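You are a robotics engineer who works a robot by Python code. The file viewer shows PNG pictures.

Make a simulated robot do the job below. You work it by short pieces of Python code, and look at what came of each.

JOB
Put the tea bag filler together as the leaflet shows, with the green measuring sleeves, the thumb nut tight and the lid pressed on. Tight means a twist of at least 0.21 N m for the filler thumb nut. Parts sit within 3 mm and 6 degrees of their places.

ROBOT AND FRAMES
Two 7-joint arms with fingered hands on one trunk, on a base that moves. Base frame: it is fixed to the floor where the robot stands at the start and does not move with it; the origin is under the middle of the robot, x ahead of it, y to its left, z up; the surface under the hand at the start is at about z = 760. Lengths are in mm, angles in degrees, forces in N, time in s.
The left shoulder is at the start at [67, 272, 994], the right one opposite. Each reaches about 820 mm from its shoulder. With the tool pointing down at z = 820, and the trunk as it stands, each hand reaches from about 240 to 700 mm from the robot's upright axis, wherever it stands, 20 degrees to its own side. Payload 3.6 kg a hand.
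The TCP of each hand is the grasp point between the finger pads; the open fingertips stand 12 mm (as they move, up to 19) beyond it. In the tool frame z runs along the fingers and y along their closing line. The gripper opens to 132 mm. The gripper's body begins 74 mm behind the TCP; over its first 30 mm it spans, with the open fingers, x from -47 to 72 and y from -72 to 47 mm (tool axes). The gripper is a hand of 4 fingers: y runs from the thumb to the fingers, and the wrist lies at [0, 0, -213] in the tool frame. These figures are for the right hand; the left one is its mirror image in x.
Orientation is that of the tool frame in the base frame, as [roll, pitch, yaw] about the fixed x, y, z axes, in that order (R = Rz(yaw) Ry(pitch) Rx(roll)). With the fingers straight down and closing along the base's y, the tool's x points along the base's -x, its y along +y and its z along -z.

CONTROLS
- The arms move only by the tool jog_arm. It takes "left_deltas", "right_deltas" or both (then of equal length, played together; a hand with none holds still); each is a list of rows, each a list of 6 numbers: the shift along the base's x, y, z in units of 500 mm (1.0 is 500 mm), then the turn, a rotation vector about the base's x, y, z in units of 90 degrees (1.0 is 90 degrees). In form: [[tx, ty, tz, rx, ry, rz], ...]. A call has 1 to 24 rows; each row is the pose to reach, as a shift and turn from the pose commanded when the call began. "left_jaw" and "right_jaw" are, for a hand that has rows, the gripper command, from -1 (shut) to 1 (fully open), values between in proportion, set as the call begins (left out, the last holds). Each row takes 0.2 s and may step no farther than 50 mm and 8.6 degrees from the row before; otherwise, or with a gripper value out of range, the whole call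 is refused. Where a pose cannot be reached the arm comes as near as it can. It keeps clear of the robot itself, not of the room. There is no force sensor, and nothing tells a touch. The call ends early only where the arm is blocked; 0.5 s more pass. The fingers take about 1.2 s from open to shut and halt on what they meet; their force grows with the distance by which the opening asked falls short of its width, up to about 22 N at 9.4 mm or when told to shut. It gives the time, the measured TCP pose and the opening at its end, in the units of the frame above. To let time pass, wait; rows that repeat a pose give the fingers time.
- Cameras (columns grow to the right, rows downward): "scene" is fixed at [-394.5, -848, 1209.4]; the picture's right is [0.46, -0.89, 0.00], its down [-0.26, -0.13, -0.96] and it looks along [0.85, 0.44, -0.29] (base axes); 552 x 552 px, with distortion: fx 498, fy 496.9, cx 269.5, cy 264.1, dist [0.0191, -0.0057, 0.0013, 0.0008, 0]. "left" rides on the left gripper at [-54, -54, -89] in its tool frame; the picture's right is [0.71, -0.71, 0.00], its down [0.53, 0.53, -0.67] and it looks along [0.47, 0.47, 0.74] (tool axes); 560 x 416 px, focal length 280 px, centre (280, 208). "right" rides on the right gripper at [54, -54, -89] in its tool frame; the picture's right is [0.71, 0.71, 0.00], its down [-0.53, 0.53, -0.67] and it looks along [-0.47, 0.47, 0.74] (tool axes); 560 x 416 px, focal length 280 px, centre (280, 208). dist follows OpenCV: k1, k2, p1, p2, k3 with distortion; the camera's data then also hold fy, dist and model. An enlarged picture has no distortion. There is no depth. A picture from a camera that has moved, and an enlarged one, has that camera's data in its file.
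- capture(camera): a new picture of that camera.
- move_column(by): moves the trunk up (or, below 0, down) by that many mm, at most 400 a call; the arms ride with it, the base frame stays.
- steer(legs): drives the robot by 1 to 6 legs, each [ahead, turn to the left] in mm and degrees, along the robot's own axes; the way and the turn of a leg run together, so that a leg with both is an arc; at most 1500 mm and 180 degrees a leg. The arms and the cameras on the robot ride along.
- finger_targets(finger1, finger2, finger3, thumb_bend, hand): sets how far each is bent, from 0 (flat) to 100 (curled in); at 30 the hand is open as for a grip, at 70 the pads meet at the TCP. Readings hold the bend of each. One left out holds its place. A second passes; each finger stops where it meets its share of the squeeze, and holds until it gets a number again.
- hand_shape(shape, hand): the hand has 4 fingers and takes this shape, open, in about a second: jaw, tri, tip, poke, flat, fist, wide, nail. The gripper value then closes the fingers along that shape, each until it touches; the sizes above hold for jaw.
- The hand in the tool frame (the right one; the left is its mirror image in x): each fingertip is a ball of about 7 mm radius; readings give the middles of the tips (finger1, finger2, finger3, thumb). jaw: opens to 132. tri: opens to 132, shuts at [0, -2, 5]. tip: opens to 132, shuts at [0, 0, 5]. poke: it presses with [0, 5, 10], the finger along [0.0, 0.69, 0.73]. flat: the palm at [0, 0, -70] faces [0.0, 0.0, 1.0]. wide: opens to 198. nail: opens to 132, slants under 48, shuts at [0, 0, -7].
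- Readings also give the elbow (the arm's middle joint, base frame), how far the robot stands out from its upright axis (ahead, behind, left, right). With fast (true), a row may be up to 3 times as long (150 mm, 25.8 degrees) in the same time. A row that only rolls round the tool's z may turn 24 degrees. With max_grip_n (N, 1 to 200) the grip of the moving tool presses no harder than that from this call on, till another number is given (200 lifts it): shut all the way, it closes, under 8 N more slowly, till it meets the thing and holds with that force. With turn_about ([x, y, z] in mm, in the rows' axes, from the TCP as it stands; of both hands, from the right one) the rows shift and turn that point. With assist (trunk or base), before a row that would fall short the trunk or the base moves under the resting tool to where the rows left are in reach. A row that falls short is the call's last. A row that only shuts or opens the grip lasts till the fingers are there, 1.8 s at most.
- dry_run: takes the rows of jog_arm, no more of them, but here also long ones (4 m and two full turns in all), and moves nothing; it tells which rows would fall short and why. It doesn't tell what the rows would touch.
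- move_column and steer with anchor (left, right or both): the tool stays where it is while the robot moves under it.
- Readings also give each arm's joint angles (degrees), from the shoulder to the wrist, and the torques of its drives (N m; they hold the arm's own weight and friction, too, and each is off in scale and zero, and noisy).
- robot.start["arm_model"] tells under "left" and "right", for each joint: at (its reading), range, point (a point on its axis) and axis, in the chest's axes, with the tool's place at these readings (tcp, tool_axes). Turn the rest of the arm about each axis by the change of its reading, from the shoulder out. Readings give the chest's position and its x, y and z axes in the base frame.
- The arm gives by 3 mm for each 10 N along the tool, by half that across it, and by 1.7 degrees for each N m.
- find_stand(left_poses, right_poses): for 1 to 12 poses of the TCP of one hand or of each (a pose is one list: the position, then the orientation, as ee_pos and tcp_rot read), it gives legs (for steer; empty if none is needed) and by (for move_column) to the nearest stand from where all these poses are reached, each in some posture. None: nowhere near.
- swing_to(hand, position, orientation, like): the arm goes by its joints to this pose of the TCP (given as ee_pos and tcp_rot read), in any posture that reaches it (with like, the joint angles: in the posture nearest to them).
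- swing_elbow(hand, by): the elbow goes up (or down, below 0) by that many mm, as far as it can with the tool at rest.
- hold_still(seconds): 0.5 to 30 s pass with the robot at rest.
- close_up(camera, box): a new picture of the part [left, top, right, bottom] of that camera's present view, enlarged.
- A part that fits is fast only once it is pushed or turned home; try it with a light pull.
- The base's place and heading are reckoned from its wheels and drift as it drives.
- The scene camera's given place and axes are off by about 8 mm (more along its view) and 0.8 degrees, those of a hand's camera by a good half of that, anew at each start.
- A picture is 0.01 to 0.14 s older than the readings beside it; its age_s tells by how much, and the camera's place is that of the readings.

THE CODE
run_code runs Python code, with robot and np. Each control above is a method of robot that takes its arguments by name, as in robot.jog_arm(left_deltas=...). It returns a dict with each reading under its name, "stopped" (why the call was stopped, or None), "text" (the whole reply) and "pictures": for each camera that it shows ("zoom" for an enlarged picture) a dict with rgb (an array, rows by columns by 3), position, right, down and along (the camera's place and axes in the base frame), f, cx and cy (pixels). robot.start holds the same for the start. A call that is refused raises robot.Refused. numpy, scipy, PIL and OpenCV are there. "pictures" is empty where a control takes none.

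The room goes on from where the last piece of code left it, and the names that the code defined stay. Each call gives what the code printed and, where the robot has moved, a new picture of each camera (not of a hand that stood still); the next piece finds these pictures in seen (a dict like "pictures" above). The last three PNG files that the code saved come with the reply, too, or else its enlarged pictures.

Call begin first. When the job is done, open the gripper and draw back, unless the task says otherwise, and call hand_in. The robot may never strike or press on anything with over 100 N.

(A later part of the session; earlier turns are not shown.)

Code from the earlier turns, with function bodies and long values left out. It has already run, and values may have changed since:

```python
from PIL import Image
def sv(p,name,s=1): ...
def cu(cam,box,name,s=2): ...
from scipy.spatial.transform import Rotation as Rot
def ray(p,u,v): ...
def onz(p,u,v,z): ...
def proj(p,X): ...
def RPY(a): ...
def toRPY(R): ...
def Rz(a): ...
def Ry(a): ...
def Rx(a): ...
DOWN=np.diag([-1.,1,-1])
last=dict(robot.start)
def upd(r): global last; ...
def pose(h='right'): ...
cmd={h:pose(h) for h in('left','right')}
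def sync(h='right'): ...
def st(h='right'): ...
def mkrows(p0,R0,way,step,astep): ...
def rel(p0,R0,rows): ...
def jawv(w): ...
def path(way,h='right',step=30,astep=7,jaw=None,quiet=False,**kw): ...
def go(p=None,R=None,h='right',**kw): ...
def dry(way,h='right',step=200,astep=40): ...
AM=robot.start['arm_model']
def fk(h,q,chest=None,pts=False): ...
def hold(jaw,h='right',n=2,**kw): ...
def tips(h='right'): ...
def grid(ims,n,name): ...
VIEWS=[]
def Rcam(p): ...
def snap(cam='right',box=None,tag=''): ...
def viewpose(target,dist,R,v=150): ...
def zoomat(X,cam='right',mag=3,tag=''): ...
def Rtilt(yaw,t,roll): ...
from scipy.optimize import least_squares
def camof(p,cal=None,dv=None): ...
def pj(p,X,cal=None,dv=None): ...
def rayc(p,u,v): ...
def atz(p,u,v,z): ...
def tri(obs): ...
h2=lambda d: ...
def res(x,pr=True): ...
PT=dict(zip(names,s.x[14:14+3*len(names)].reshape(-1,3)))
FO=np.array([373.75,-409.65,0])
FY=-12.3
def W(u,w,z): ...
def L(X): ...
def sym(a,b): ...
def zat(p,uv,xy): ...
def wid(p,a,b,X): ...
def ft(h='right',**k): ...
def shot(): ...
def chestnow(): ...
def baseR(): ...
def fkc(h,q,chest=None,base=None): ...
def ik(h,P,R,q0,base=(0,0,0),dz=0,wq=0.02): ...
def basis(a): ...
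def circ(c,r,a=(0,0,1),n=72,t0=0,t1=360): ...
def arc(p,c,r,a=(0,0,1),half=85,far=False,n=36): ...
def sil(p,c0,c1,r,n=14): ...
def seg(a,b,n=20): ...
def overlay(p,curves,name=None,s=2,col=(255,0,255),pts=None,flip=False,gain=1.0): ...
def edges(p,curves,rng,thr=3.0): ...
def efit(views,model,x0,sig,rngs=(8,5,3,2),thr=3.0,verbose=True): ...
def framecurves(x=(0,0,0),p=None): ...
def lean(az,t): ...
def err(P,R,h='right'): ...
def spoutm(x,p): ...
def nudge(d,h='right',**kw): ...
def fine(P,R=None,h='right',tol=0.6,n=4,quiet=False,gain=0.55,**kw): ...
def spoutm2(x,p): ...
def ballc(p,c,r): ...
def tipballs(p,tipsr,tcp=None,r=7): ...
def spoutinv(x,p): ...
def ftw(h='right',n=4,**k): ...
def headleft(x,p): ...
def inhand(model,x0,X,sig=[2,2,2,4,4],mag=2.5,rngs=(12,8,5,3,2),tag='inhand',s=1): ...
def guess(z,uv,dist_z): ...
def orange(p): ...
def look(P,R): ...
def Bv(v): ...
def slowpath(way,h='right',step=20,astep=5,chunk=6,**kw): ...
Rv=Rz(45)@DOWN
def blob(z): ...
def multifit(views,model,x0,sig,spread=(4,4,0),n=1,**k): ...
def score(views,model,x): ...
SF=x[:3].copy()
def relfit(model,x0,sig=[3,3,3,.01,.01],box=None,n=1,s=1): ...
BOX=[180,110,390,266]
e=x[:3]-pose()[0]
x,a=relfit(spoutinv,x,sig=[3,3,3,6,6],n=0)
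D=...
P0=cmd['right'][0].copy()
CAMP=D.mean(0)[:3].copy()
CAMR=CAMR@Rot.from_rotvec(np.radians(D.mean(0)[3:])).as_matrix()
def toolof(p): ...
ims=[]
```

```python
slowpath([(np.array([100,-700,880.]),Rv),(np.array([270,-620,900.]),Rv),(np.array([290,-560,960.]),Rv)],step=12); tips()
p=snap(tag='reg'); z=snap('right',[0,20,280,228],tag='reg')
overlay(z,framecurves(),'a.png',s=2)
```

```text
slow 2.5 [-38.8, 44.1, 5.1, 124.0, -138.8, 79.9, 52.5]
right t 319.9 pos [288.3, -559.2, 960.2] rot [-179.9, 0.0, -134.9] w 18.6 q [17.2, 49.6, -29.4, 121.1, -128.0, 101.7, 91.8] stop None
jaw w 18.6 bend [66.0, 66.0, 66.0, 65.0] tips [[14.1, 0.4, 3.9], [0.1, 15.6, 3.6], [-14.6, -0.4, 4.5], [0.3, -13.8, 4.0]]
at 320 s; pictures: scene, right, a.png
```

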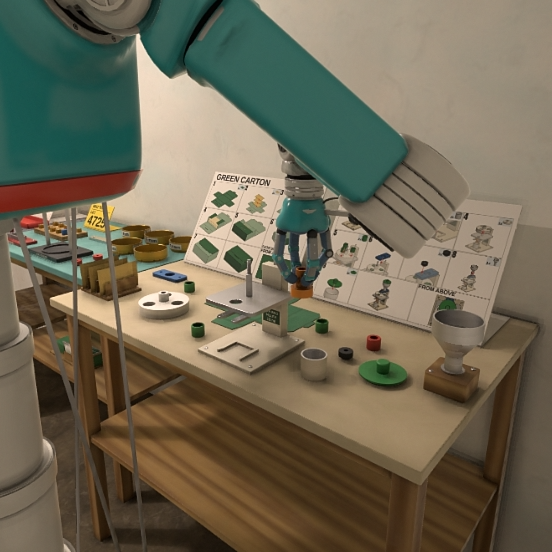

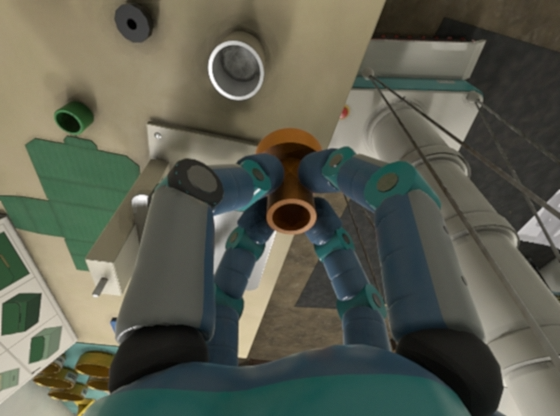

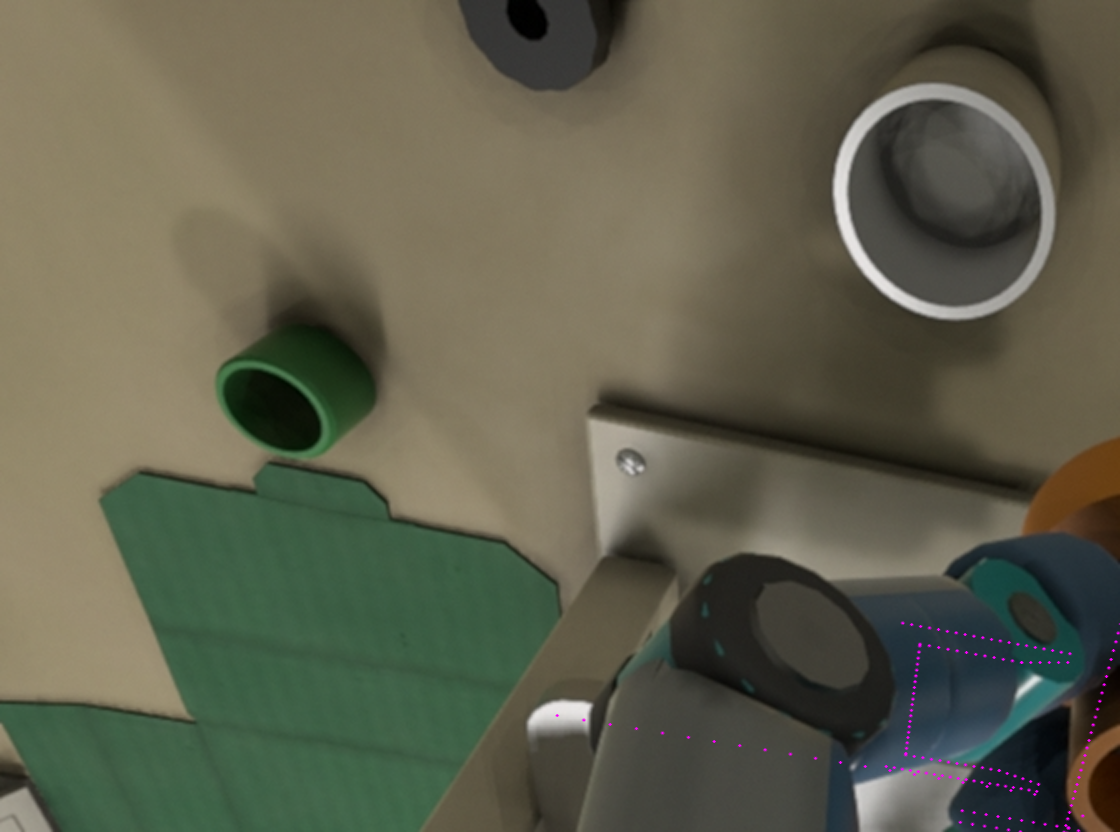

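```python
def regpts(obs):
    A=np.array([atz(p,*uv,X[2])[:2] for p,uv,X in obs]); Bq=np.array([X[:2] for p,uv,X in obs])
    s=least_squares(lambda x:(A@Rz(x[2])[:2,:2].T+x[:2]-Bq).ravel(),[0,0,0]); print('reg',s.x,'res',s.fun); return s.x
ODO=np.zeros(3)
def addodo(d):
    global ODO
    ODO=np.r_[Rz(d[2])[:2,:2]@ODO[:2]+d[:2],ODO[2]+d[2]]
    for h in cmd: cmd[h]=(Rz(d[2])@cmd[h][0]+[d[0],d[1],0],Rz(d[2])@cmd[h][1])
def o2w(X): return Rz(ODO[2])@np.array(X,float)+[ODO[0],ODO[1],0]
def w2o(X): return Rz(-ODO[2])@(np.array(X,float)-[ODO[0],ODO[1],0])
def pose(h='right'): return o2w(last[h+'_ee_pos']),Rz(ODO[2])@RPY(last[h+'_tcp_rot'])
def rel(p0,R0,rows):
    Q=Rz(-ODO[2]); return [list(map(float,np.r_[Q@(p-p0)/500,Q@Rot.from_matrix(R@R0.T).as_rotvec()/(np.pi/2)])) for p,R in rows]
def snap(cam='right',box=None,tag=''):
    r=robot.capture(camera=cam) if box is None else robot.close_up(camera=cam,box=[float(b) for b in box])
    p=dict(r['pictures'][cam if box is None else 'zoom']); p['cam']=cam; p['tag']=tag; p['box']=box
    if cam!='scene':
        p['tcp']=pose(cam); p['position']=o2w(p['position'])
        for k in('right','down','along'): p[k]=Rz(ODO[2])@np.array(p[k])
    p['odo']=ODO.copy(); p['t']=last['t']; VIEWS.append(p); p['id']=len(VIEWS)-1
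    return p
def st(h='right'):
    P,R=pose(h); print(h,'t',last['t'],'world',P,'local',L(P),'rpy',toRPY(R),'w',last[h+'_width'],'q',last[h+'_joint angles'],'stop',last.get('stopped'))
def basew():
    b=last['robot x, y, heading']; P=o2w([b[0],b[1],0]); return (P[0],P[1],b[2]+ODO[2])
def swing(P,R,like=None,h='right'):
    k={} if like is None else dict(like=list(map(float,like)))
    r=upd(robot.swing_to(hand=h,position=list(map(float,w2o(P))),orientation=list(map(float,toRPY(Rz(-ODO[2])@R))),**k)); sync(h); st(h); return r
d=regpts([(z,(472,100.5),PT['cup']),(z,(137,203.5),PT['g1']),(z,(263.5,9),PT['nut']),(z,(315,231),PT['sBR']),(p,(96,294),PT['pin'])])
addodo(d); st(); print(basew())
z=snap('right',[0,100,280,308],tag='reg'); overlay(z,framecurves(),'a.png',s=1.5)
```

```text
reg [6.25 5.74 0.03] res [-0.55 -0.71  1.04 -0.27 -0.3  -0.17 -0.32  0.46  0.13  0.69]
right t 319.9 world [ 294.88 -553.29  960.2 ] local [ -46.46 -157.15  960.2 ] rpy [-179.9     0.   -134.87] w 18.6 q [17.2, 49.6, -29.4, 121.1, -128.0, 101.7, 91.8] stop None
(np.float64(-60.90977024313321), np.float64(-237.40269610090542), np.float64(-0.9663533209315097))
at 320 s; pictures: a.png
```

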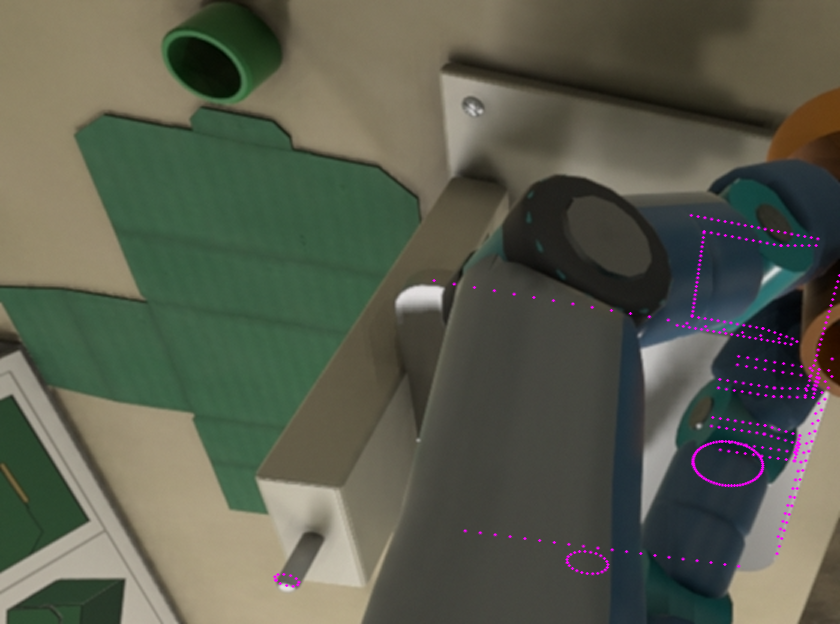

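```python
Rv=Rz(FY+90)@DOWN
def relfit(model,x0,sig=[3,3,3,.01,.01],box=None,n=1,s=1,extra=[]):
    z=snap('right',BOX if box is None else box); x=multifit([z]+extra,model,x0,sig,spread=(2.5,2.5,0),n=n,rngs=(12,8,5,3,2)); tp,tR=toolof(z)
    a=np.array([x[3],x[4],57.3]); a/=np.linalg.norm(a)
    print('   tool',tR.T@(x[:3]-tp),'axis in tool',tR.T@a*57.3,'rel',x[:3]-tp,'local',L(x[:3])); return x,overlay(z,model(x,z),s=s)
slowpath([(W(-41,-60,960),Rv),(W(-41,-38,940),Rv),(W(-41,-38,912),Rv)],step=10); tips()
x,a=relfit(spoutinv,np.r_[pose()[0]+[0,0,10],0,0],sig=[3,3,3,5,5])
s_=snap('scene',[195,240,287,332]); overlay(s_,spoutinv(x,s_)+framecurves(),'a.png',s=1.3)
```

```text
right t 324.8 world [ 324.61 -436.28  911.8 ] local [-42.34 -36.48 911.8 ] rpy [-179.8    -0.1  -102.37] w 18.8 q [32.2, 36.8, -51.3, 108.2, -133.1, 95.2, 72.4] stop None
jaw w 18.8 bend [66.0, 66.0, 66.0, 65.0] tips [[14.1, 0.4, 3.9], [-0.1, 15.3, 4.6], [-14.6, -0.4, 4.5], [0.3, -13.8, 4.0]]
fit [ 323.21 -435.32  921.59    0.2     0.11] score 0.60
   tool [ -0.47   1.05 -10.03] axis in tool [ -0.16  -0.41 -57.3 ] rel [-0.96  0.7  10.03] local [-43.91 -35.85 921.59]
at 325 s; pictures: scene, right, a.png
```

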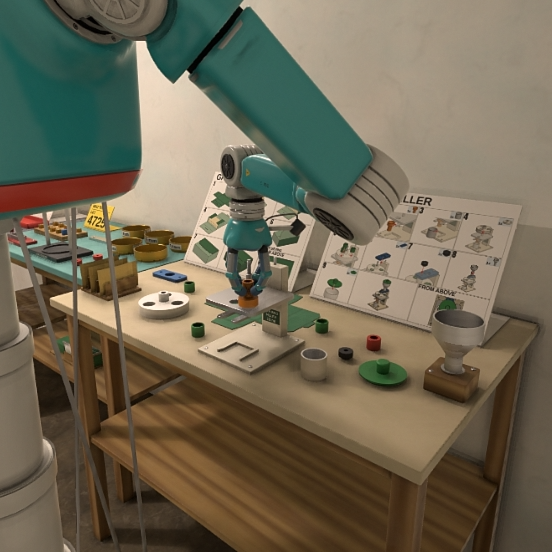

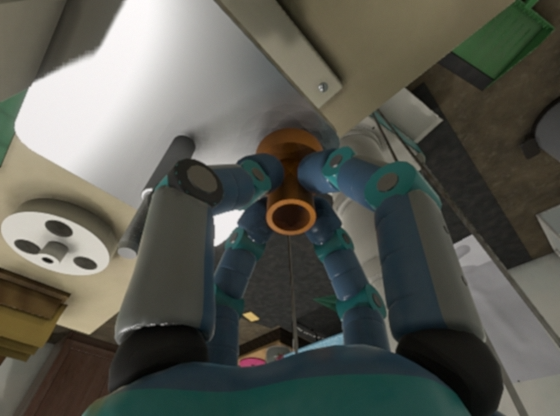

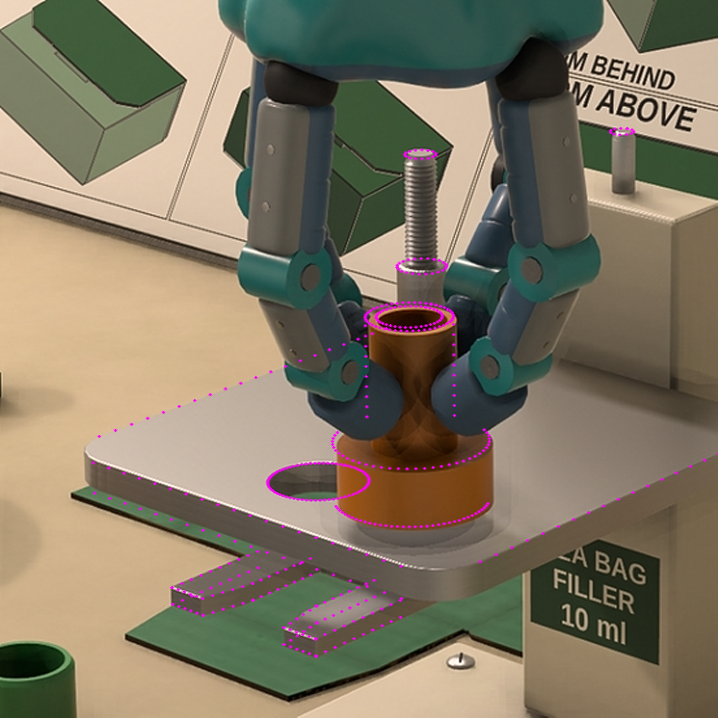

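```python
def lv(u,w,z): return Rz(FY)@np.array([u,w,z],float)
nudge(lv(2,-2,-3),step=3); nudge([0,0,-4.3],step=2); tips()
hold(jawv(26)); hold(jawv(36)); tips()
nudge([0,0,25],step=8); nudge([0,0,50],step=15)
s_=snap('scene',[195,240,287,332])
x,a=relfit(spoutinv,np.r_[W(-42,-38,914.7),0,0],box=[140,0,420,208],extra=[s_]); SP3=x[:3].copy()
overlay(s_,spoutinv(x,s_)+framecurves(),'a.png',s=1.2); Image.fromarray(a).save('b.png')
```

```text
jaw w 19.0 bend [66.0, 66.0, 66.0, 65.0] tips [[14.1, 0.4, 3.9], [-0.1, 15.3, 4.6], [-14.6, -0.4, 4.5], [0.3, -13.8, 4.0]]
jaw w 35.3 bend [59.0, 59.0, 59.0, 59.0] tips [[24.8, -0.2, 4.4], [-0.4, 25.5, 6.6], [-25.3, 0.6, 5.5], [0.3, -24.3, 5.6]]
fit [ 324.99 -437.96  914.85    0.     -0.  ] score 0.57
   tool [-0.4   2.75 65.08] axis in tool [ -0.01  -0.16 -57.3 ] rel [ -2.42   0.95 -65.08] local [-41.61 -38.05 914.85]
at 331 s; pictures: scene, right, a.png, b.png
```

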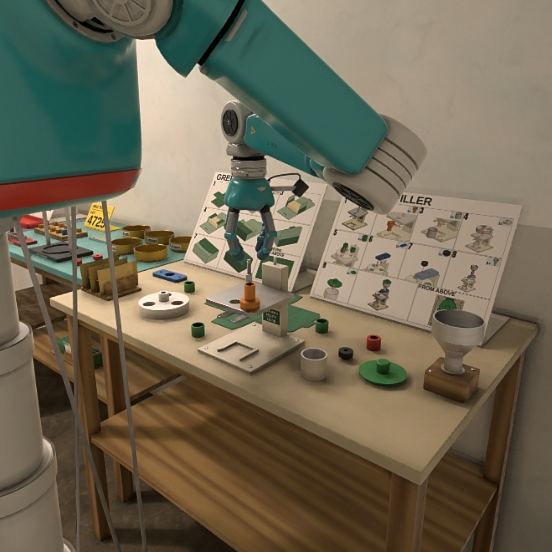

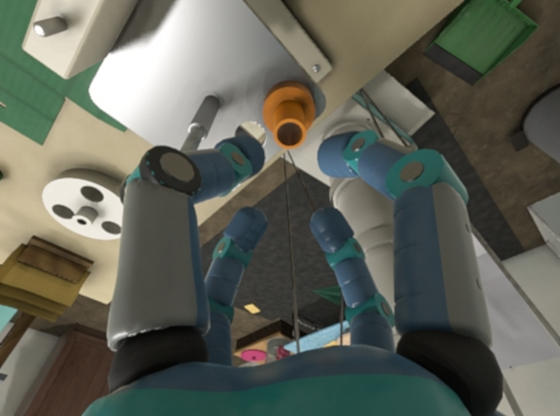

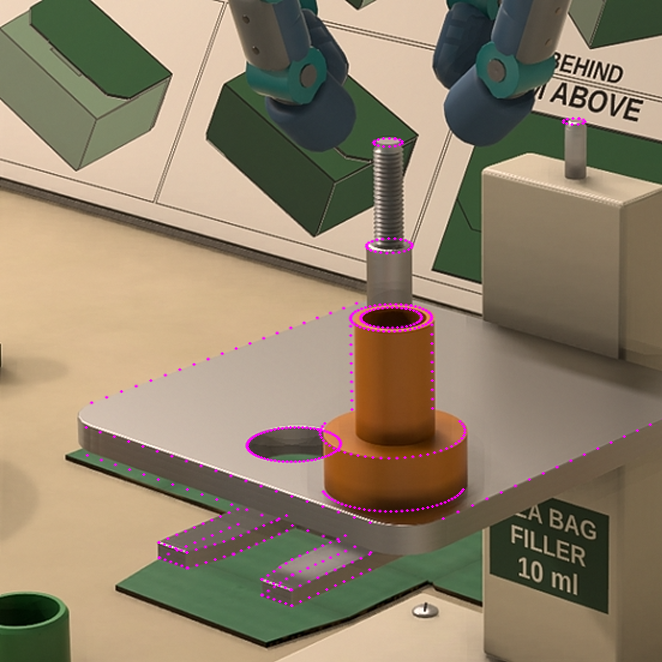

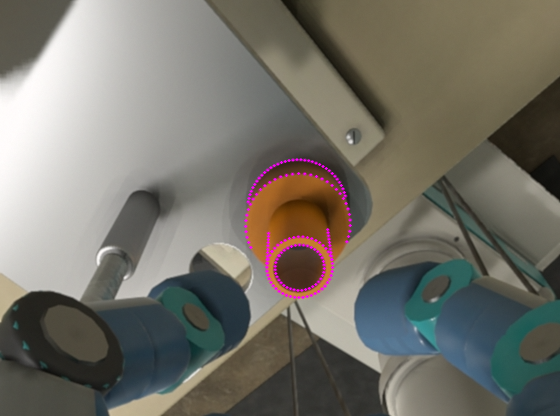

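```python
CHP=np.array([[730,97,27.6],[877,68,15],[962,50.8,9.6],[987,46.4,8.4],[1068,37,5.2],[1118,32,3.8],[1214,27.4,1.8],[1251,26.7,1.5],[1400,26,1.0]])
def ik2(h,P,R,q0,base,cz,wq=0.02):
    rg=np.array(AM[h]['range']); B=Rz(base[2]); ch=(B@np.array([np.interp(cz,CHP[:,0],CHP[:,1]),-3,cz])+[base[0],base[1],0],B@Ry(np.interp(cz,CHP[:,0],CHP[:,2])))
    mid=rg.mean(1);half=(rg[:,1]-rg[:,0])/2
    def f(q):
        p,Rr,_=fkc(h,q,ch,base)
        return np.r_[p-P,Rot.from_matrix(Rr@R.T).as_rotvec()*200,wq*50*((q-mid)/half)[:6]**3]
    lo=rg[:,0]+1;hi=rg[:,1]-1;lo[6]=-400;hi[6]=400
    s=least_squares(f,np.clip(q0,lo+.5,hi-.5),bounds=(lo,hi),max_nfev=30)
    return s.x,np.linalg.norm(s.fun[:6]),fkc(h,s.x,ch,base)[2][3]
Rins=Rtilt(FY,85,90); Rpk=Rtilt(FY,95,-90)
TT=[('pick',W(-46.6,-38,904),Rpk),('back',W(-110,-38,910),Rpk),('flip',W(-40,-260,910),Rpk),('pre',W(-110,0,828),Rins),('ins',W(-42.5,0,828),Rins)]
for base,cz in(((-61,-237,-1),1250),((-261,-234,-1),1200),((-261,-234,-1),1100),((-361,-232,-1),1100)):
    for q0 in([10,30,-60,110,-50,-80,0],[10,30,-60,110,130,80,0]):
        print(base,cz); q=np.array(q0,float)
        for n,P,R in TT:
            if n=='pre': q[6]-=180
            q,e,el=ik2('right',P,R,q,base,cz); print('   ',n,np.round(q),round(e,1),np.round(el))
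```

```text
(-61, -237, -1) 1250
    pick [ -9.  22. -55. 107. -95. -67. 100.] 0.0 [ -57. -616.  952.]
    back [ -15.   23.  -61.  110. -101.  -71.  100.] 0.0 [ -97. -618.  961.]
    flip [-19.  57. -46. 113. -89. -68. 129.] 0.0 [ -90. -770. 1071.]
    pre [-12.  15. -62.  96. -94. -71. -77.] 0.0 [ -77. -577.  945.]
    ins [ -4.  15. -57.  93. -87. -67. -78.] 0.0 [ -31. -581.  940.]
(-61, -237, -1) 1250
    pick [  2.  28. -67. 107.  94.  81. -80.] 0.0 [   0. -648.  960.]
    back [-14.  24. -62. 110.  80.  74. -80.] 0.0 [ -88. -623.  960.]
    flip [-23.  54. -40. 113.  88.  63. -51.] 0.0 [-109. -757. 1063.]
    pre [ -17.   12.  -56.   95.   80.   65. -256.] 0.0 [-101. -559.  949.]
    ins [  -8.   12.  -52.   93.   89.   62. -258.] 0.0 [ -52. -565.  940.]
(-261, -234, -1) 1200
    pick [ 20.  19. -45.  91. -71. -60.  94.] 0.0 [ -91. -595.  916.]
    back [ 11.  18. -46. 101. -76. -62.  88.] 0.0 [-143. -593.  900.]
    flip [  4.  45. -30. 101. -69. -44. 111.] 0.0 [-180. -731.  968.]
    pre [ 15.  13. -52.  87. -69. -65. -87.] 0.0 [-119. -563.  900.]
    ins [ 25.  13. -51.  76. -63. -61. -82.] 0.0 [ -67. -560.  920.]
(-261, -234, -1) 1200
    pick [ 28.  25. -57.  91. 117.  70. -81.] 0.0 [ -55. -620.  942.]
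    back [ 13.  20. -50. 102. 107.  66. -90.] 0.0 [-130. -604.  906.]
    flip [  2.  42. -26. 101. 109.  41. -71.] 0.0 [-188. -718.  956.]
    pre [  10.    8.  -45.   87.  105.   58. -269.] 0.0 [-144. -542.  892.]
    ins [  20.    7.  -40.   76.  108.   53. -266.] 0.0 [ -94. -535.  906.]
(-261, -234, -1) 1100
    pick [ 22.  18. -37. 108. -58. -61.  71.] 0.0 [ -83. -594.  818.]
    back [ 14.  16. -40. 119. -64. -63.  66.] 0.0 [-132. -583.  799.]
    flip [  5.  52. -21. 118. -47. -48.  91.] 0.0 [-176. -760.  899.]
    pre [  16.   12.  -45.  107.  -61.  -67. -109.] 0.0 [-121. -562.  798.]
    ins [  26.   15.  -43.   97.  -53.  -65. -104.] 0.0 [ -65. -572.  820.]
(-261, -234, -1) 1100
    pick [  30.   27.  -48.  109.  126.   71. -101.] 0.0 [ -47. -630.  848.]
    back [  16.   19.  -43.  119.  118.   67. -112.] 0.0 [-117. -598.  807.]
    flip [  7.  56. -25. 118. 133.  51. -85.] 0.0 [-168. -770.  913.]
    pre [  13.    8.  -41.  107.  117.   62. -292.] 0.0 [-140. -544.  792.]
    ins [  21.    9.  -35.   97.  122.   57. -290.] 0.0 [ -92. -543.  805.]
(-361, -232, -1) 1100
    pick [ 39.  21. -40.  86. -53. -58.  83.] 0.0 [-100. -587.  867.]
    back [ 30.  18. -38. 100. -56. -62.  74.] 0.0 [-144. -584.  835.]
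    flip [ 19.  40. -17.  98. -44. -36.  82.] 0.0 [-200. -706.  869.]
    pre [  32.   14.  -44.   88.  -52.  -64. -101.] 0.0 [-134. -557.  835.]
    ins [ 43.  16. -47.  73. -46. -60. -92.] 0.0 [ -83. -555.  874.]
(-361, -232, -1) 1100
    pick [ 39.  21. -41.  86. 128.  59. -96.] 0.0 [ -98. -589.  869.]
    back [  28.   15.  -35.  100.  122.   58. -108.] 0.0 [-155. -571.  826.]
    flip [ 20.  43. -20.  98. 136.  38. -94.] 0.0 [-197. -716.  880.]
    pre [  28.    8.  -36.   88.  123.   57. -286.] 0.0 [-158. -530.  819.]
    ins [  36.    5.  -29.   73.  123.   49. -283.] 0.0 [-117. -514.  843.]
at 331 s; pictures: none, as the robot has not moved
```

```python
slowpath([(W(-130,-38,985),Rv)],step=15)
r=upd(robot.steer(legs=[[-200,0]])); print(r['stopped'],last['robot x, y, heading']); sync(); sync('left')
slowpath([(cmd['right'][0]+[-30,0,80],Rv)],step=15)
r=upd(robot.move_column(by=-200)); sync(); sync('left'); st(); st('left'); print(last['chest position'],basew())
P=W(-250,-38,915)
q,e,el=ik2('right',P,Rpk,np.array([0,16,-40,119,-64,-63,66.]),basew(),last['chest position'][2]); print(q,e,el)
```

```text
right t 333.4 world [ 238.1  -418.43  986.9 ] local [-130.67  -37.47  986.9 ] rpy [-179.8     0.   -102.47] w 35.3 q [38.3, 43.4, -59.0, 132.6, -124.9, 102.2, 95.5] stop None
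None [-268.9, -237.6, -1.2]
right t 338.0 world [   5.9  -415.96 1066.2 ] local [-358.07  -84.53 1066.2 ] rpy [-180.      0.3  -102.27] w 35.3 q [53.1, 49.0, -60.2, 139.6, -107.5, 100.7, 106.0] stop None
right t 341.0 world [   5.49 -415.56  867.7 ] local [-358.54  -84.23  867.7 ] rpy [-180.      0.3  -102.27] w 35.3 q [50.7, 47.1, -55.4, 140.9, -108.5, 105.6, 105.9] stop None
left t 341.0 world [-107.29  241.37  797.  ] local [-608.69  533.6   797.  ] rpy [-179.7   -12.1   178.93] w 132.1 q [-6.1, 115.0, -43.4, 134.9, -98.2, 45.6, -54.3] stop None
[-261.9, -239.1, 1132.9] (np.float64(-262.4129653479244), np.float64(-232.02102697688076), np.float64(-1.06635332093151))
[ -7.1   14.36 -54.55 128.   -86.06 -64.77  70.1 ] 0.003374904938432128 [-256.   -571.36  824.76]
at 341 s; pictures: scene, right, left
```

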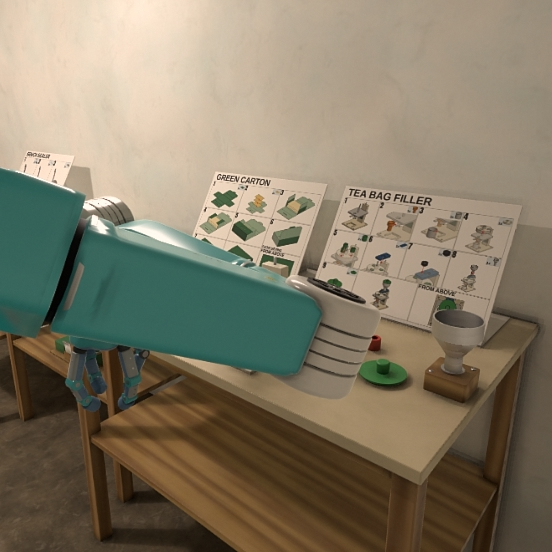

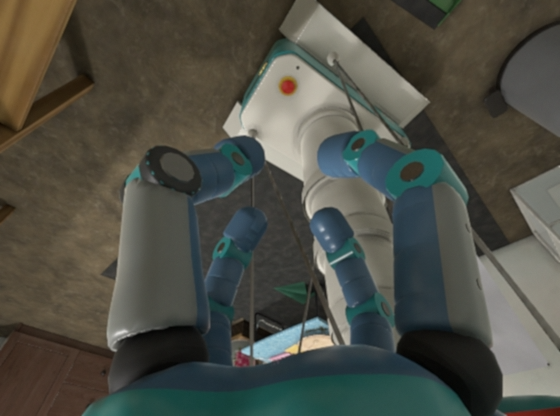

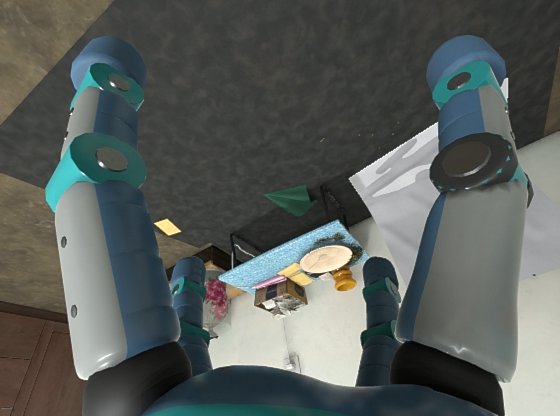

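```python
qa=np.array(last['right_joint angles'])
pts=np.array([o2w(fkc('right',qa+(q-qa)*s)[0]) for s in np.linspace(0,1,11)]); print(np.array([L(x) for x in pts]).round())
if max(L(x)[0] for x in pts)<-170:
    swing(P,Rpk,like=q); print(last['right_elbow'])
    hold(jawv(66)); ftw(finger1=50,finger3=50,finger2=58,thumb_bend=20)
```

```text
[[-355.  -83.  866.]
 [-408.  -19.  857.]
 [-451.   40.  874.]
 [-475.   89.  911.]
 [-475.  123.  958.]
 [-449.  140. 1002.]
 [-406.  136. 1032.]
 [-353.  113. 1040.]
 [-305.   72. 1022.]
 [-274.   18.  981.]
 [-269.  -41.  924.]]
Traceback (most recent call last):
  File "code64", line 4, in <module>
    swing(P,Rpk,like=q); print(last['right_elbow'])
    ~~~~~^^^^^^^^^^^^^^
  File "code59", line 28, in swing
    r=upd(robot.swing_to(hand=h,position=list(map(float,w2o(P))),orientation=list(map(float,toRPY(Rz(-ODO[2])@R))),**k)); sync(h); st(h); return r
          ~~~~~~~~~~~~~~^^^^^^^^^^^^^^^^^^^^^^^^^^^^^^^^^^^^^^^^^^^^^^^^^^^^^^^^^^^^^^^^^^^^^^^^^^^^^^^^^^^^^^^^^^^^^^^
Refused: it found no way there; nothing moved
at 341 s; pictures: scene
```

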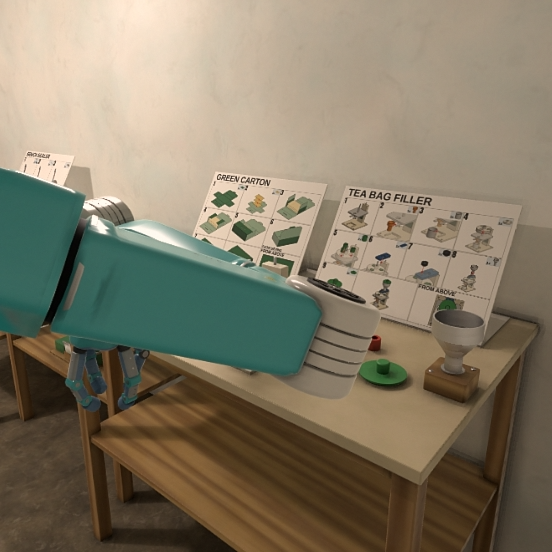

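```python
def qpose(q,h='right'):
    p,R,_=fkc(h,q); return o2w(p),Rz(ODO[2])@R
cands=[np.array([25,50,-45,115,-105,60,100.]),np.array([5,40,-45,118,-100,15,90.]),np.array([-5,25,-50,124,-90,-30,80.]),q]
prev=qa
for c in cands:
    print(np.array([L(qpose(prev+(c-prev)*s)[0]) for s in (0.33,0.66,1)]).round().tolist()); prev=c
```

```text
[[-349.0, -50.0, 833.0], [-325.0, -31.0, 802.0], [-284.0, -35.0, 764.0]]
[[-304.0, 9.0, 773.0], [-312.0, 37.0, 792.0], [-309.0, 48.0, 813.0]]
[[-302.0, 61.0, 857.0], [-290.0, 54.0, 891.0], [-277.0, 30.0, 910.0]]
[[-268.0, 9.0, 923.0], [-265.0, -16.0, 928.0], [-269.0, -41.0, 924.0]]
at 341 s; pictures: none, as the robot has not moved
```

```python
for c in cands[:-1]:
    swing(*qpose(c),like=c)
swing(P,Rpk,like=q); print(last['right_elbow'])
hold(jawv(66)); ftw(finger1=50,finger3=50,finger2=58,thumb_bend=20)
p,z=zoomat(W(-50,-10,880),mag=2,tag='reg'); overlay(z,framecurves()+spoutinv(np.r_[SP3,0,0],z),'a.png',s=2)
```

```text
right t 342.6 world [  88.08 -383.12  764.2 ] local [-284.77  -34.93  764.2 ] rpy [ 148.     22.9  -149.47] w 35.4 q [24.7, 48.9, -43.9, 114.0, -104.9, 61.2, 99.1] stop None
right t 344.2 world [  82.03 -297.32  813.4 ] local [-308.96   47.61  813.4 ] rpy [102.8   37.   160.83] w 35.4 q [5.0, 39.3, -44.5, 117.4, -100.0, 15.5, 90.1] stop None
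right t 345.8 world [ 109.64 -321.    910.1 ] local [-276.93   30.35  910.1 ] rpy [ 75.7   13.8  108.93] w 35.4 q [-4.9, 24.3, -49.4, 123.1, -90.6, -29.3, 80.5] stop None
right t 347.2 world [ 121.38 -393.1   915.3 ] local [-250.1   -37.59  915.3 ] rpy [85.1  -0.1  77.63] w 35.4 q [-6.1, 12.5, -50.7, 125.1, -82.7, -61.7, 69.6] stop None
[-276.4, -564.4, 822.1]
fingers w 80.2 bend [50.0, 57.0, 50.0, 23.0] tips [[40.4, -0.2, 6.3], [-0.1, 28.6, 5.4], [-39.9, -0.4, 4.9], [-0.1, -85.5, -1.3]]
at 351 s; pictures: scene, right, a.png
```

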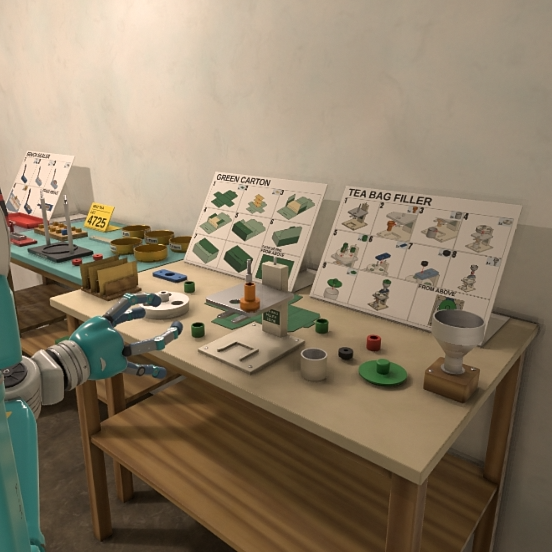

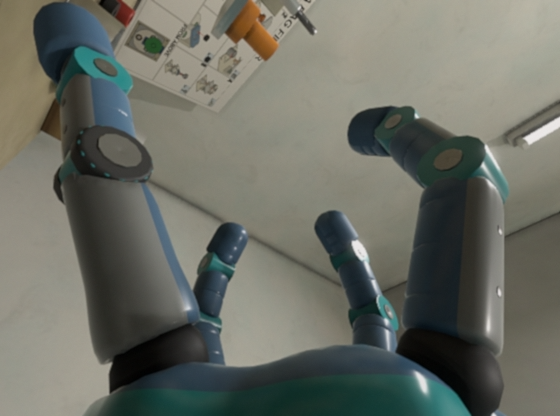

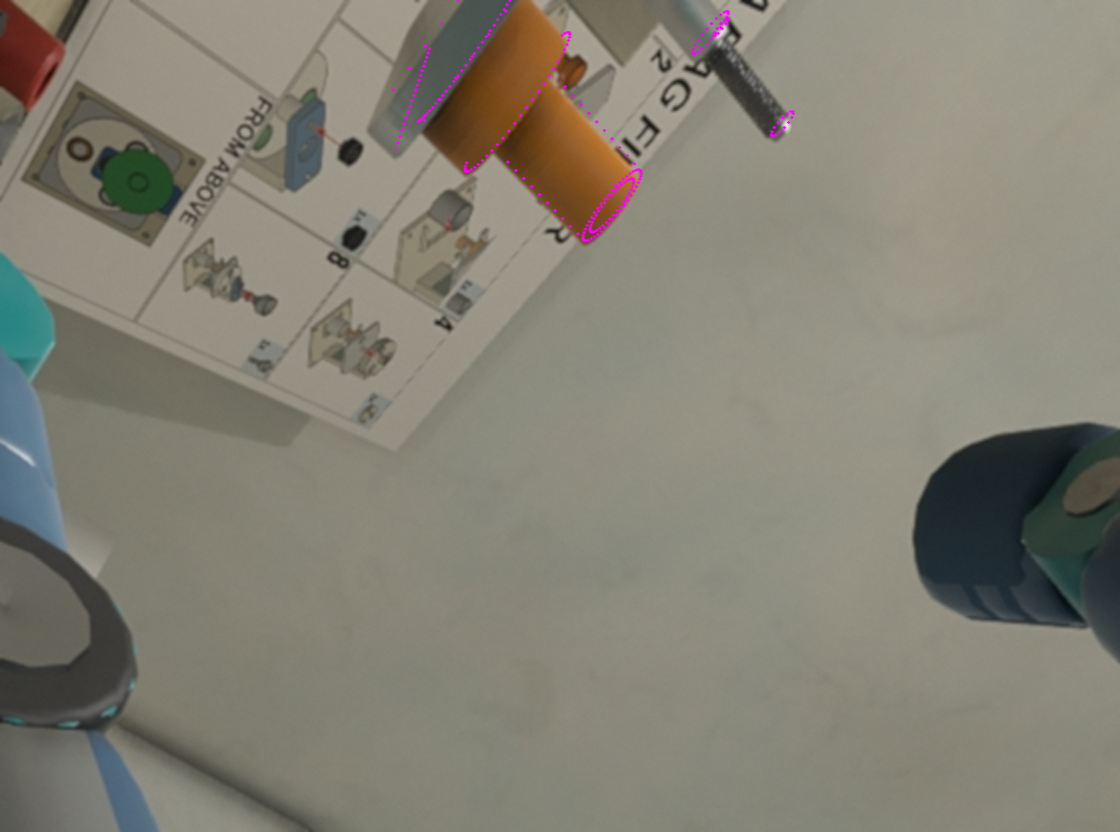

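```python
def spoutside(x,p):
    c=np.array(x[:3]); a=np.array([x[3],x[4],57.3]);a/=np.linalg.norm(a)
    return [arc(p,c,10,a,half=80,n=24),arc(p,c-29.2*a,18,a,half=80),arc(p,c-44.2*a,18,a,half=70)]+sil(p,c-2*a,c-26*a,10,14)+sil(p,c-31*a,c-42*a,18,8)
GP=SP3-[0,0,11.0]
G=GP-5*Rpk[:,2]
slowpath([(G+lv(-45,0,0),Rpk)],step=15)
x,a=relfit(spoutside,np.r_[SP3,0,0],box=[150,40,390,218]); z=VIEWS[-1]
s_=snap('scene',[170,245,290,365])
overlay(z,spoutside(x,z)+framecurves(),'a.png',s=1.5); sv(s_,'b.png')
```

```text
right t 354.3 world [ 276.1 -427.   902.6] local [-91.71 -37.76 902.6 ] rpy [85.   -0.1  77.73] w 80.2 q [13.1, 11.4, -34.4, 104.1, -68.1, -52.4, 74.2] stop None
fit [ 325.34 -441.5   916.34    0.      0.  ] score 0.48
   tool [-2.62  9.86 52.84] axis in tool [ 0.16 57.07  5.17] rel [ 50.02 -13.45  14.58] local [-40.51 -41.43 916.34]
at 354 s; pictures: scene, right, a.png, b.png
```

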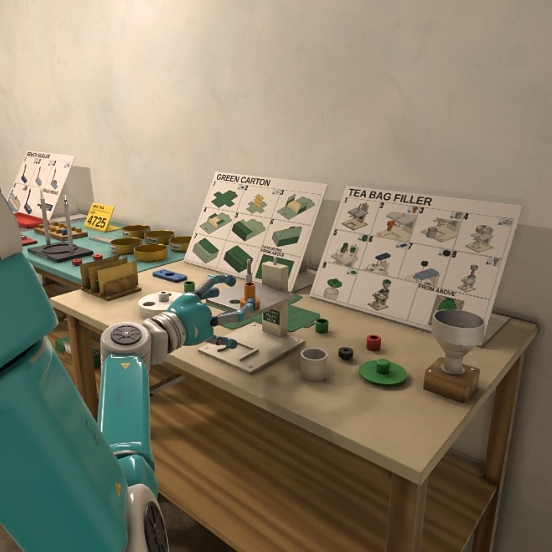

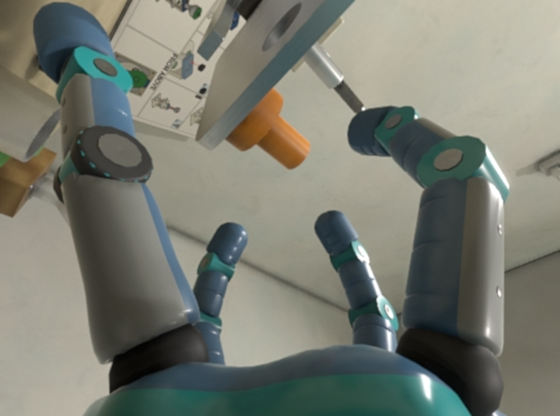

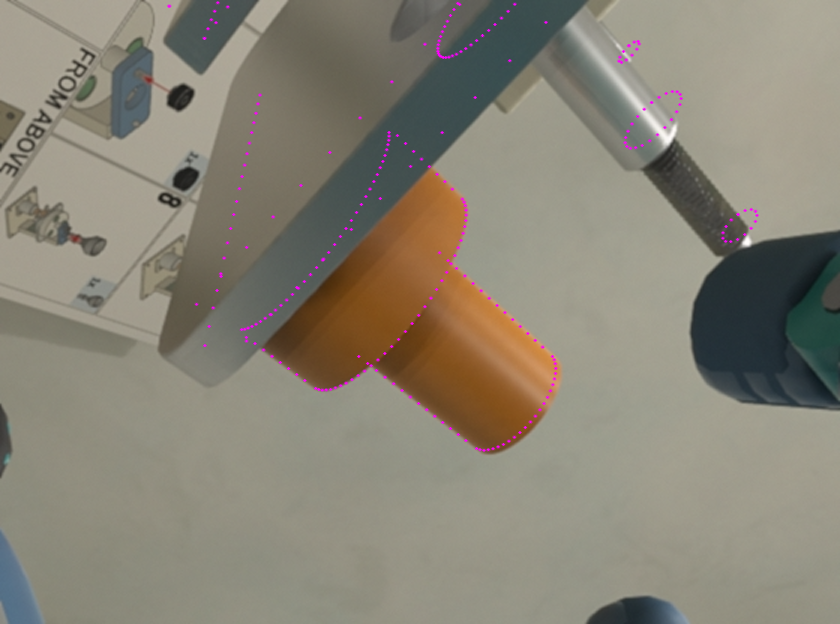

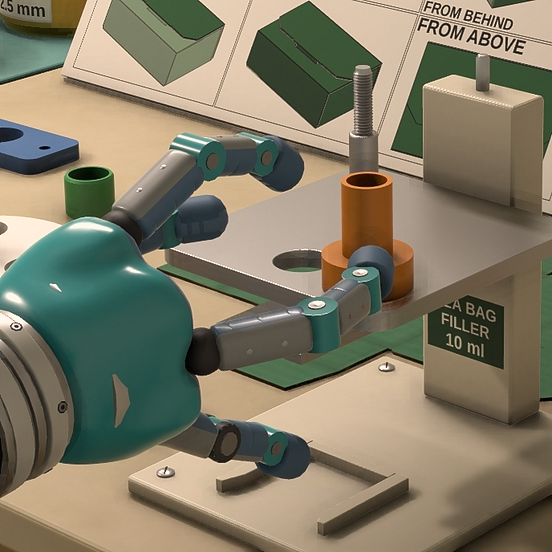

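```python
DM=dict(pf=-63.3,pb=66.0,pw=62.0,pt=870.5,pu=862.7,hu=-37.5,hr=12.0,ft=845.5,fb=841.2,fu=-64.0,fo=23.5,fi=10.5,fi0=13.3,sh=914.8,top=943.0,pr=6.0,tr=3.8,pinu=76.4,pint=931.4,cf=66.2,cb=87.0,cw=25.3,ct=915.5,gt=772.4,gu=-60.2,go=30.5,gi=23.6,gb=-14.0,bt=766.3,bf=-74.5,bb=89.5,bw=69.3)
def Wn(P): return np.asarray(P,float)@Rz(FY).T+FO
def Ln(P): return (np.asarray(P,float)-FO)@Rz(FY)
def sd_box(P,lo,hi):
    c=(np.array(lo)+hi)/2;h=(np.array(hi)-lo)/2; d=np.abs(P-c)-h; return np.linalg.norm(np.maximum(d,0),axis=-1)+np.minimum(d.max(-1),0)
def sd_cyl(P,c0,c1,r,ri=None):
    c0=np.array(c0,float);a=np.array(c1,float)-c0;Lh=np.linalg.norm(a);a/=Lh; t=(P-c0)@a; rad=np.linalg.norm(P-c0-t[...,None]*a,axis=-1)
    dr=rad-r if ri is None else np.maximum(rad-r,ri-rad); dz=np.abs(t-Lh/2)-Lh/2
    return np.hypot(np.maximum(dr,0),np.maximum(dz,0))+np.minimum(np.maximum(dr,dz),0)
def sd_cap(P,a,b,r):
    a=np.array(a,float);d=np.array(b,float)-a;t=np.clip((P-a)@d/(d@d+1e-9),0,1); return np.linalg.norm(P-a-t[...,None]*d,axis=-1)-r
def sd_frame(Pw):
    P=Ln(Pw);D=DM
    pl=np.maximum(sd_box(P,[D['pf'],-D['pw'],D['pu']],[D['pb'],D['pw'],D['pt']]),D['hr']-np.hypot(P[...,0]-D['hu'],P[...,1]))
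    A=np.abs(P*[0,1,0])+P*[1,0,1]
    return np.minimum.reduce([pl,sd_box(P,[D['cf'],-D['cw'],760],[D['cb'],D['cw'],D['ct']]),sd_box(P,[D['bf'],-D['bw'],759],[D['bb'],D['bw'],D['bt']]),
      sd_box(A,[D['fu'],D['fi0'],D['fb']],[-20,D['fo'],D['ft']]),sd_box(A,[-50,D['fi'],D['fb']],[66,D['fo'],D['ft']]),sd_box(A,[-46,D['gi'],760],[-8,D['go'],D['gt']]),sd_box(A,[D['gu'],27,760],[-8,D['go'],D['gt']]),sd_box(P,[D['gb'],-25,760],[-8,25,D['gt']]),
      sd_cyl(P,[0,0,865],[0,0,D['sh']],D['pr']),sd_cyl(P,[0,0,900],[0,0,D['top']],D['tr']),sd_cyl(P,[D['pinu'],0,900],[D['pinu'],0,D['pint']],3)])
FT=np.array([[-17,25,-31,-4,-27],[-11,31,-30,8,-13],[6,35,-30,20,-6],[19,45,-32,33,-6],[25,48,-32,40,-7],[46,58,-37,54,-9],[73,62,-39,70,-12],[83,68,-45,80,-19],[104,72,-48,92,-29]],float)
def handcaps(tipsr,h='right'):
    caps=[]; sx=1 if h=='right' else -1
    for t,e in zip(tipsr,([sx,0,0],[0,1,0],[-sx,0,0],[0,-1,0])):
        e=np.array(e,float);t=np.array(t,float); r=t@e; v=[np.interp(r,FT[:,0],FT[:,k]) for k in range(1,5)]
        ch=[e*36+[0,0,-74],e*v[0]+[0,0,v[1]],e*v[2]+[0,0,v[3]],t]
        caps+=[(ch[i],ch[i+1],8.5) for i in range(3)]
    return caps
def sd_hand(Pw,tp,tR,tipsr,h='right'):
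    P=(Pw-tp)@tR; return np.minimum.reduce([sd_cap(P,*c) for c in handcaps(tipsr,h)]+[sd_cyl(P,[0,0,-215],[0,0,-73],43)])
EXTRA=[]
def visible(p,X,off=np.zeros(3),extra=None,hm=2.5):
    o=camof(p)[0]; d=o-X; D=np.linalg.norm(d,axis=1)[:,None]; d=d/D
    s=np.r_[np.arange(1.5,30,1.0),np.arange(30,260,2.5)]; s=np.minimum(s[None,:],D-18)
    P=X[:,None]+d[:,None]*s[...,None]; v=(sd_frame(P-off).min(1)>-0.35)
    for f in (EXTRA if extra is None else extra): v&=f(P-off).min(1)>-0.35
    if 'tips' in p:
        tp,tR=toolof(p) if p['cam']=='right' else p['tcpR']; v&=sd_hand(P,tp,tR,p['tips']).min(1)>hm
    return v
def fcurves(p,D=None):
    D=DM if D is None else D; S=lambda a,b,n:seg(W(*a),W(*b),n)
    cv=[circ(W(D['hu'],0,D[k]),D['hr'],n=40) for k in('pt','pu')]+[circ(W(0,0,D['sh']),D['pr'],n=20),circ(W(0,0,D['pt']),D['pr'],n=16),circ(W(0,0,D['top']-0.4),D['tr']-.3,n=14),circ(W(D['pinu'],0,D['pint']-.4),2.7,n=10)]
    cv+=sil(p,W(0,0,D['pt']+3),W(0,0,D['sh']-2),D['pr'],20)+sil(p,W(0,0,D['sh']+3),W(0,0,D['top']-2),D['tr'],14)+sil(p,W(D['pinu'],0,D['ct']+2),W(D['pinu'],0,D['pint']-2),3,6)
    for k in('pt','pu'):
        z=D[k]; cv+=[S((D['pf'],-48,z),(D['pf'],48,z),40)]+[S((-50,s*D['pw'],z),(52,s*D['pw'],z),30) for s in(1,-1)]+[S((D['pb'],s*28,z),(D['pb'],s*48,z),8) for s in(1,-1)]
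    for s in(1,-1):
        for z in(D['ft'],D['fb']): cv+=[S((D['fu'],s*14.3,z),(D['fu'],s*22.5,z),7),S((-63,s*D['fo'],z),(-40,s*D['fo'],z),12),S((-63,s*(D['fi0']-.2),z),(-51,s*(D['fi']+.2),z),7),S((-49,s*D['fi'],z),(-40,s*D['fi'],z),6)]
        cv+=[S((-59,s*D['go'],D['gt']),(-10,s*D['go'],D['gt']),16),S((-45,s*D['gi'],D['gt']),(-16,s*D['gi'],D['gt']),12)]
        cv+=[S((D[k],s*D['cw'],875),(D[k],s*D['cw'],912),10) for k in('cf','cb')]+[S((D[k],s*D['cw'],772),(D[k],s*D['cw'],835),10) for k in('cf','cb')]+[S((D['cf']+2,s*D['cw'],D['ct']),(D['cb']-2,s*D['cw'],D['ct']),6)]
        cv+=[S((-70,s*D['bw'],D['bt']),(85,s*D['bw'],D['bt']),24)]
    cv+=[S((D[k],-22,D['ct']),(D[k],22,D['ct']),12) for k in('cf','cb')]+[S((D['bf'],-66,D['bt']),(D['bf'],66,D['bt']),24),S((D['gb'],-22,D['gt']),(D['gb'],22,D['gt']),12)]
    return cv
_snap0=snap
def snap(cam='right',box=None,tag=''):
    p=_snap0(cam,box,tag); p['tips']=[list(t) for t in last['right_fingertips']]; p['tcpR']=pose('right'); return p
def vfit(views,model,x0,sig,rngs=(12,8,5,3,2),off=lambda x:np.zeros(3),extra=None,verbose=True,thr=3.0):
    x0=np.array(x0,float);x=x0.copy();sig=np.array(sig,float); V=None
    for it,rng in enumerate(rngs):
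        if it in(0,2): V=[visible(p,np.vstack(model(x,p)),off(x),extra(x) if extra else None) for p in views]
        E=[edges(p,model(x,p),rng,thr) for p in views]; E=[(Q,N,w*v) for (Q,N,w),v in zip(E,V)]
        f=lambda x:np.concatenate([((pj(p,np.vstack(model(x,p)))-Q)*N).sum(1)*w for p,(Q,N,w) in zip(views,E)])
        x=least_squares(lambda x:np.r_[f(x),(x-x0)/sig],x,loss='cauchy',f_scale=max(rng/4,0.6)).x
    r=f(x);w=np.concatenate([e[2] for e in E])>0
    if verbose: print('vfit',x,'inl %d/%d'%((np.abs(r[w])<1).sum(),w.sum()),'med %.2f'%np.median(np.abs(r[w])))
    return x
def vis_curves(p,cv,off=np.zeros(3),extra=None):
    X=np.vstack(cv); X=X[visible(p,X,off,extra)]; return [X] if len(X) else []
def regview(p,x0=(0,0,0),more=None,sig=(3,3,2),**k):
    m=lambda x,p:[c+x[:3] for c in fcurves(p)+(more(p) if more else [])]
    x=vfit([p],m,x0,sig,off=lambda x:x[:3],**k); return x,vis_curves(p,m(x,p),x)
def sd_spout(top,a):
    top=np.array(top,float);a=np.array(a,float); return lambda P:np.minimum(sd_cyl(P,top,top-15*a,18),sd_cyl(P,top,top-44.2*a,10))
EXTRA=[sd_spout(SP3-[0,0,44.2],[0,0,-1])]
z=snap('right',[130,0,410,208])
x,cv=regview(z,x0=lv(1,-3.4,1.5),more=lambda p:spoutside(np.r_[SP3,0,0],p)); print(Rz(-FY)@x); overlay(z,cv,'a.png',s=2)
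```

```text
vfit [-0.3  -2.99  2.02] inl 236/287 med 0.42
[ 0.35 -2.99  2.02]
at 354 s; pictures: a.png
```

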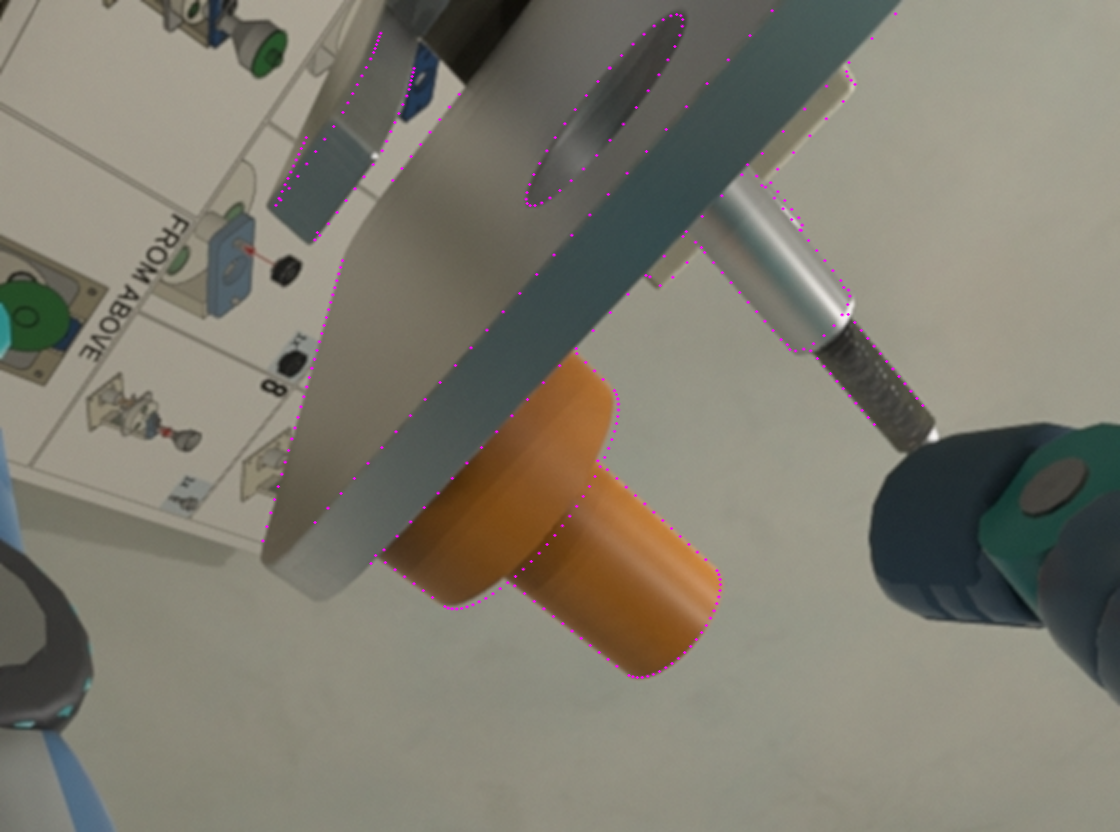

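```python
def anchor(z,off):
    tp,tR=toolof(z); t=tp-off; print('true tool',L(t),'cmd was',L(cmd['right'][0]),'rot err',np.degrees(Rot.from_matrix(tR@cmd['right'][1].T).as_rotvec()))
    cmd['right']=(t,cmd['right'][1]); return t
t=toolof(z)[0]-x; addodo(np.r_[-x[:2],0]); cmd['right']=(t,cmd['right'][1]); print(L(t),L(G))
ftw(finger1=55,finger3=55)
slowpath([(G+lv(-30,0,0),Rpk),(G,Rpk)],step=6)
z=snap('right',[150,40,410,233]); x,cv=regview(z,x0=(0,0,1),more=lambda p:spoutside(np.r_[SP3,0,0],p)); t=anchor(z,x); print('goal',L(G))
overlay(z,cv,'a.png',s=1.5); s_=snap('scene',[195,240,287,332]); overlay(s_,tipballs(s_,last['right_fingertips'],cmd['right']),'b.png',s=1.3)
```

```text
[-92.6  -35.95 899.73] [-46.59 -38.05 903.41]
fingers w 77.1 bend [55.0, 57.0, 55.0, 23.0] tips [[31.6, 0.2, 5.8], [-0.1, 28.6, 5.4], [-31.4, 0.0, 5.8], [-0.1, -85.5, -1.3]]
right t 357.5 world [ 320.3  -436.49  907.  ] local [-46.5  -37.61 907.  ] rpy [85.   -0.1  77.73] w 77.1 q [19.3, 12.1, -31.3, 96.8, -65.1, -49.8, 76.2] stop None
vfit [-0.52  1.71  2.4 ] inl 154/194 med 0.54
true tool [-46.11 -38.16 903.47] cmd was [-46.59 -38.05 903.41] rot err [ 0.07 -0.24  0.08]
goal [-46.59 -38.05 903.41]
at 358 s; pictures: scene, right, a.png, b.png
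```

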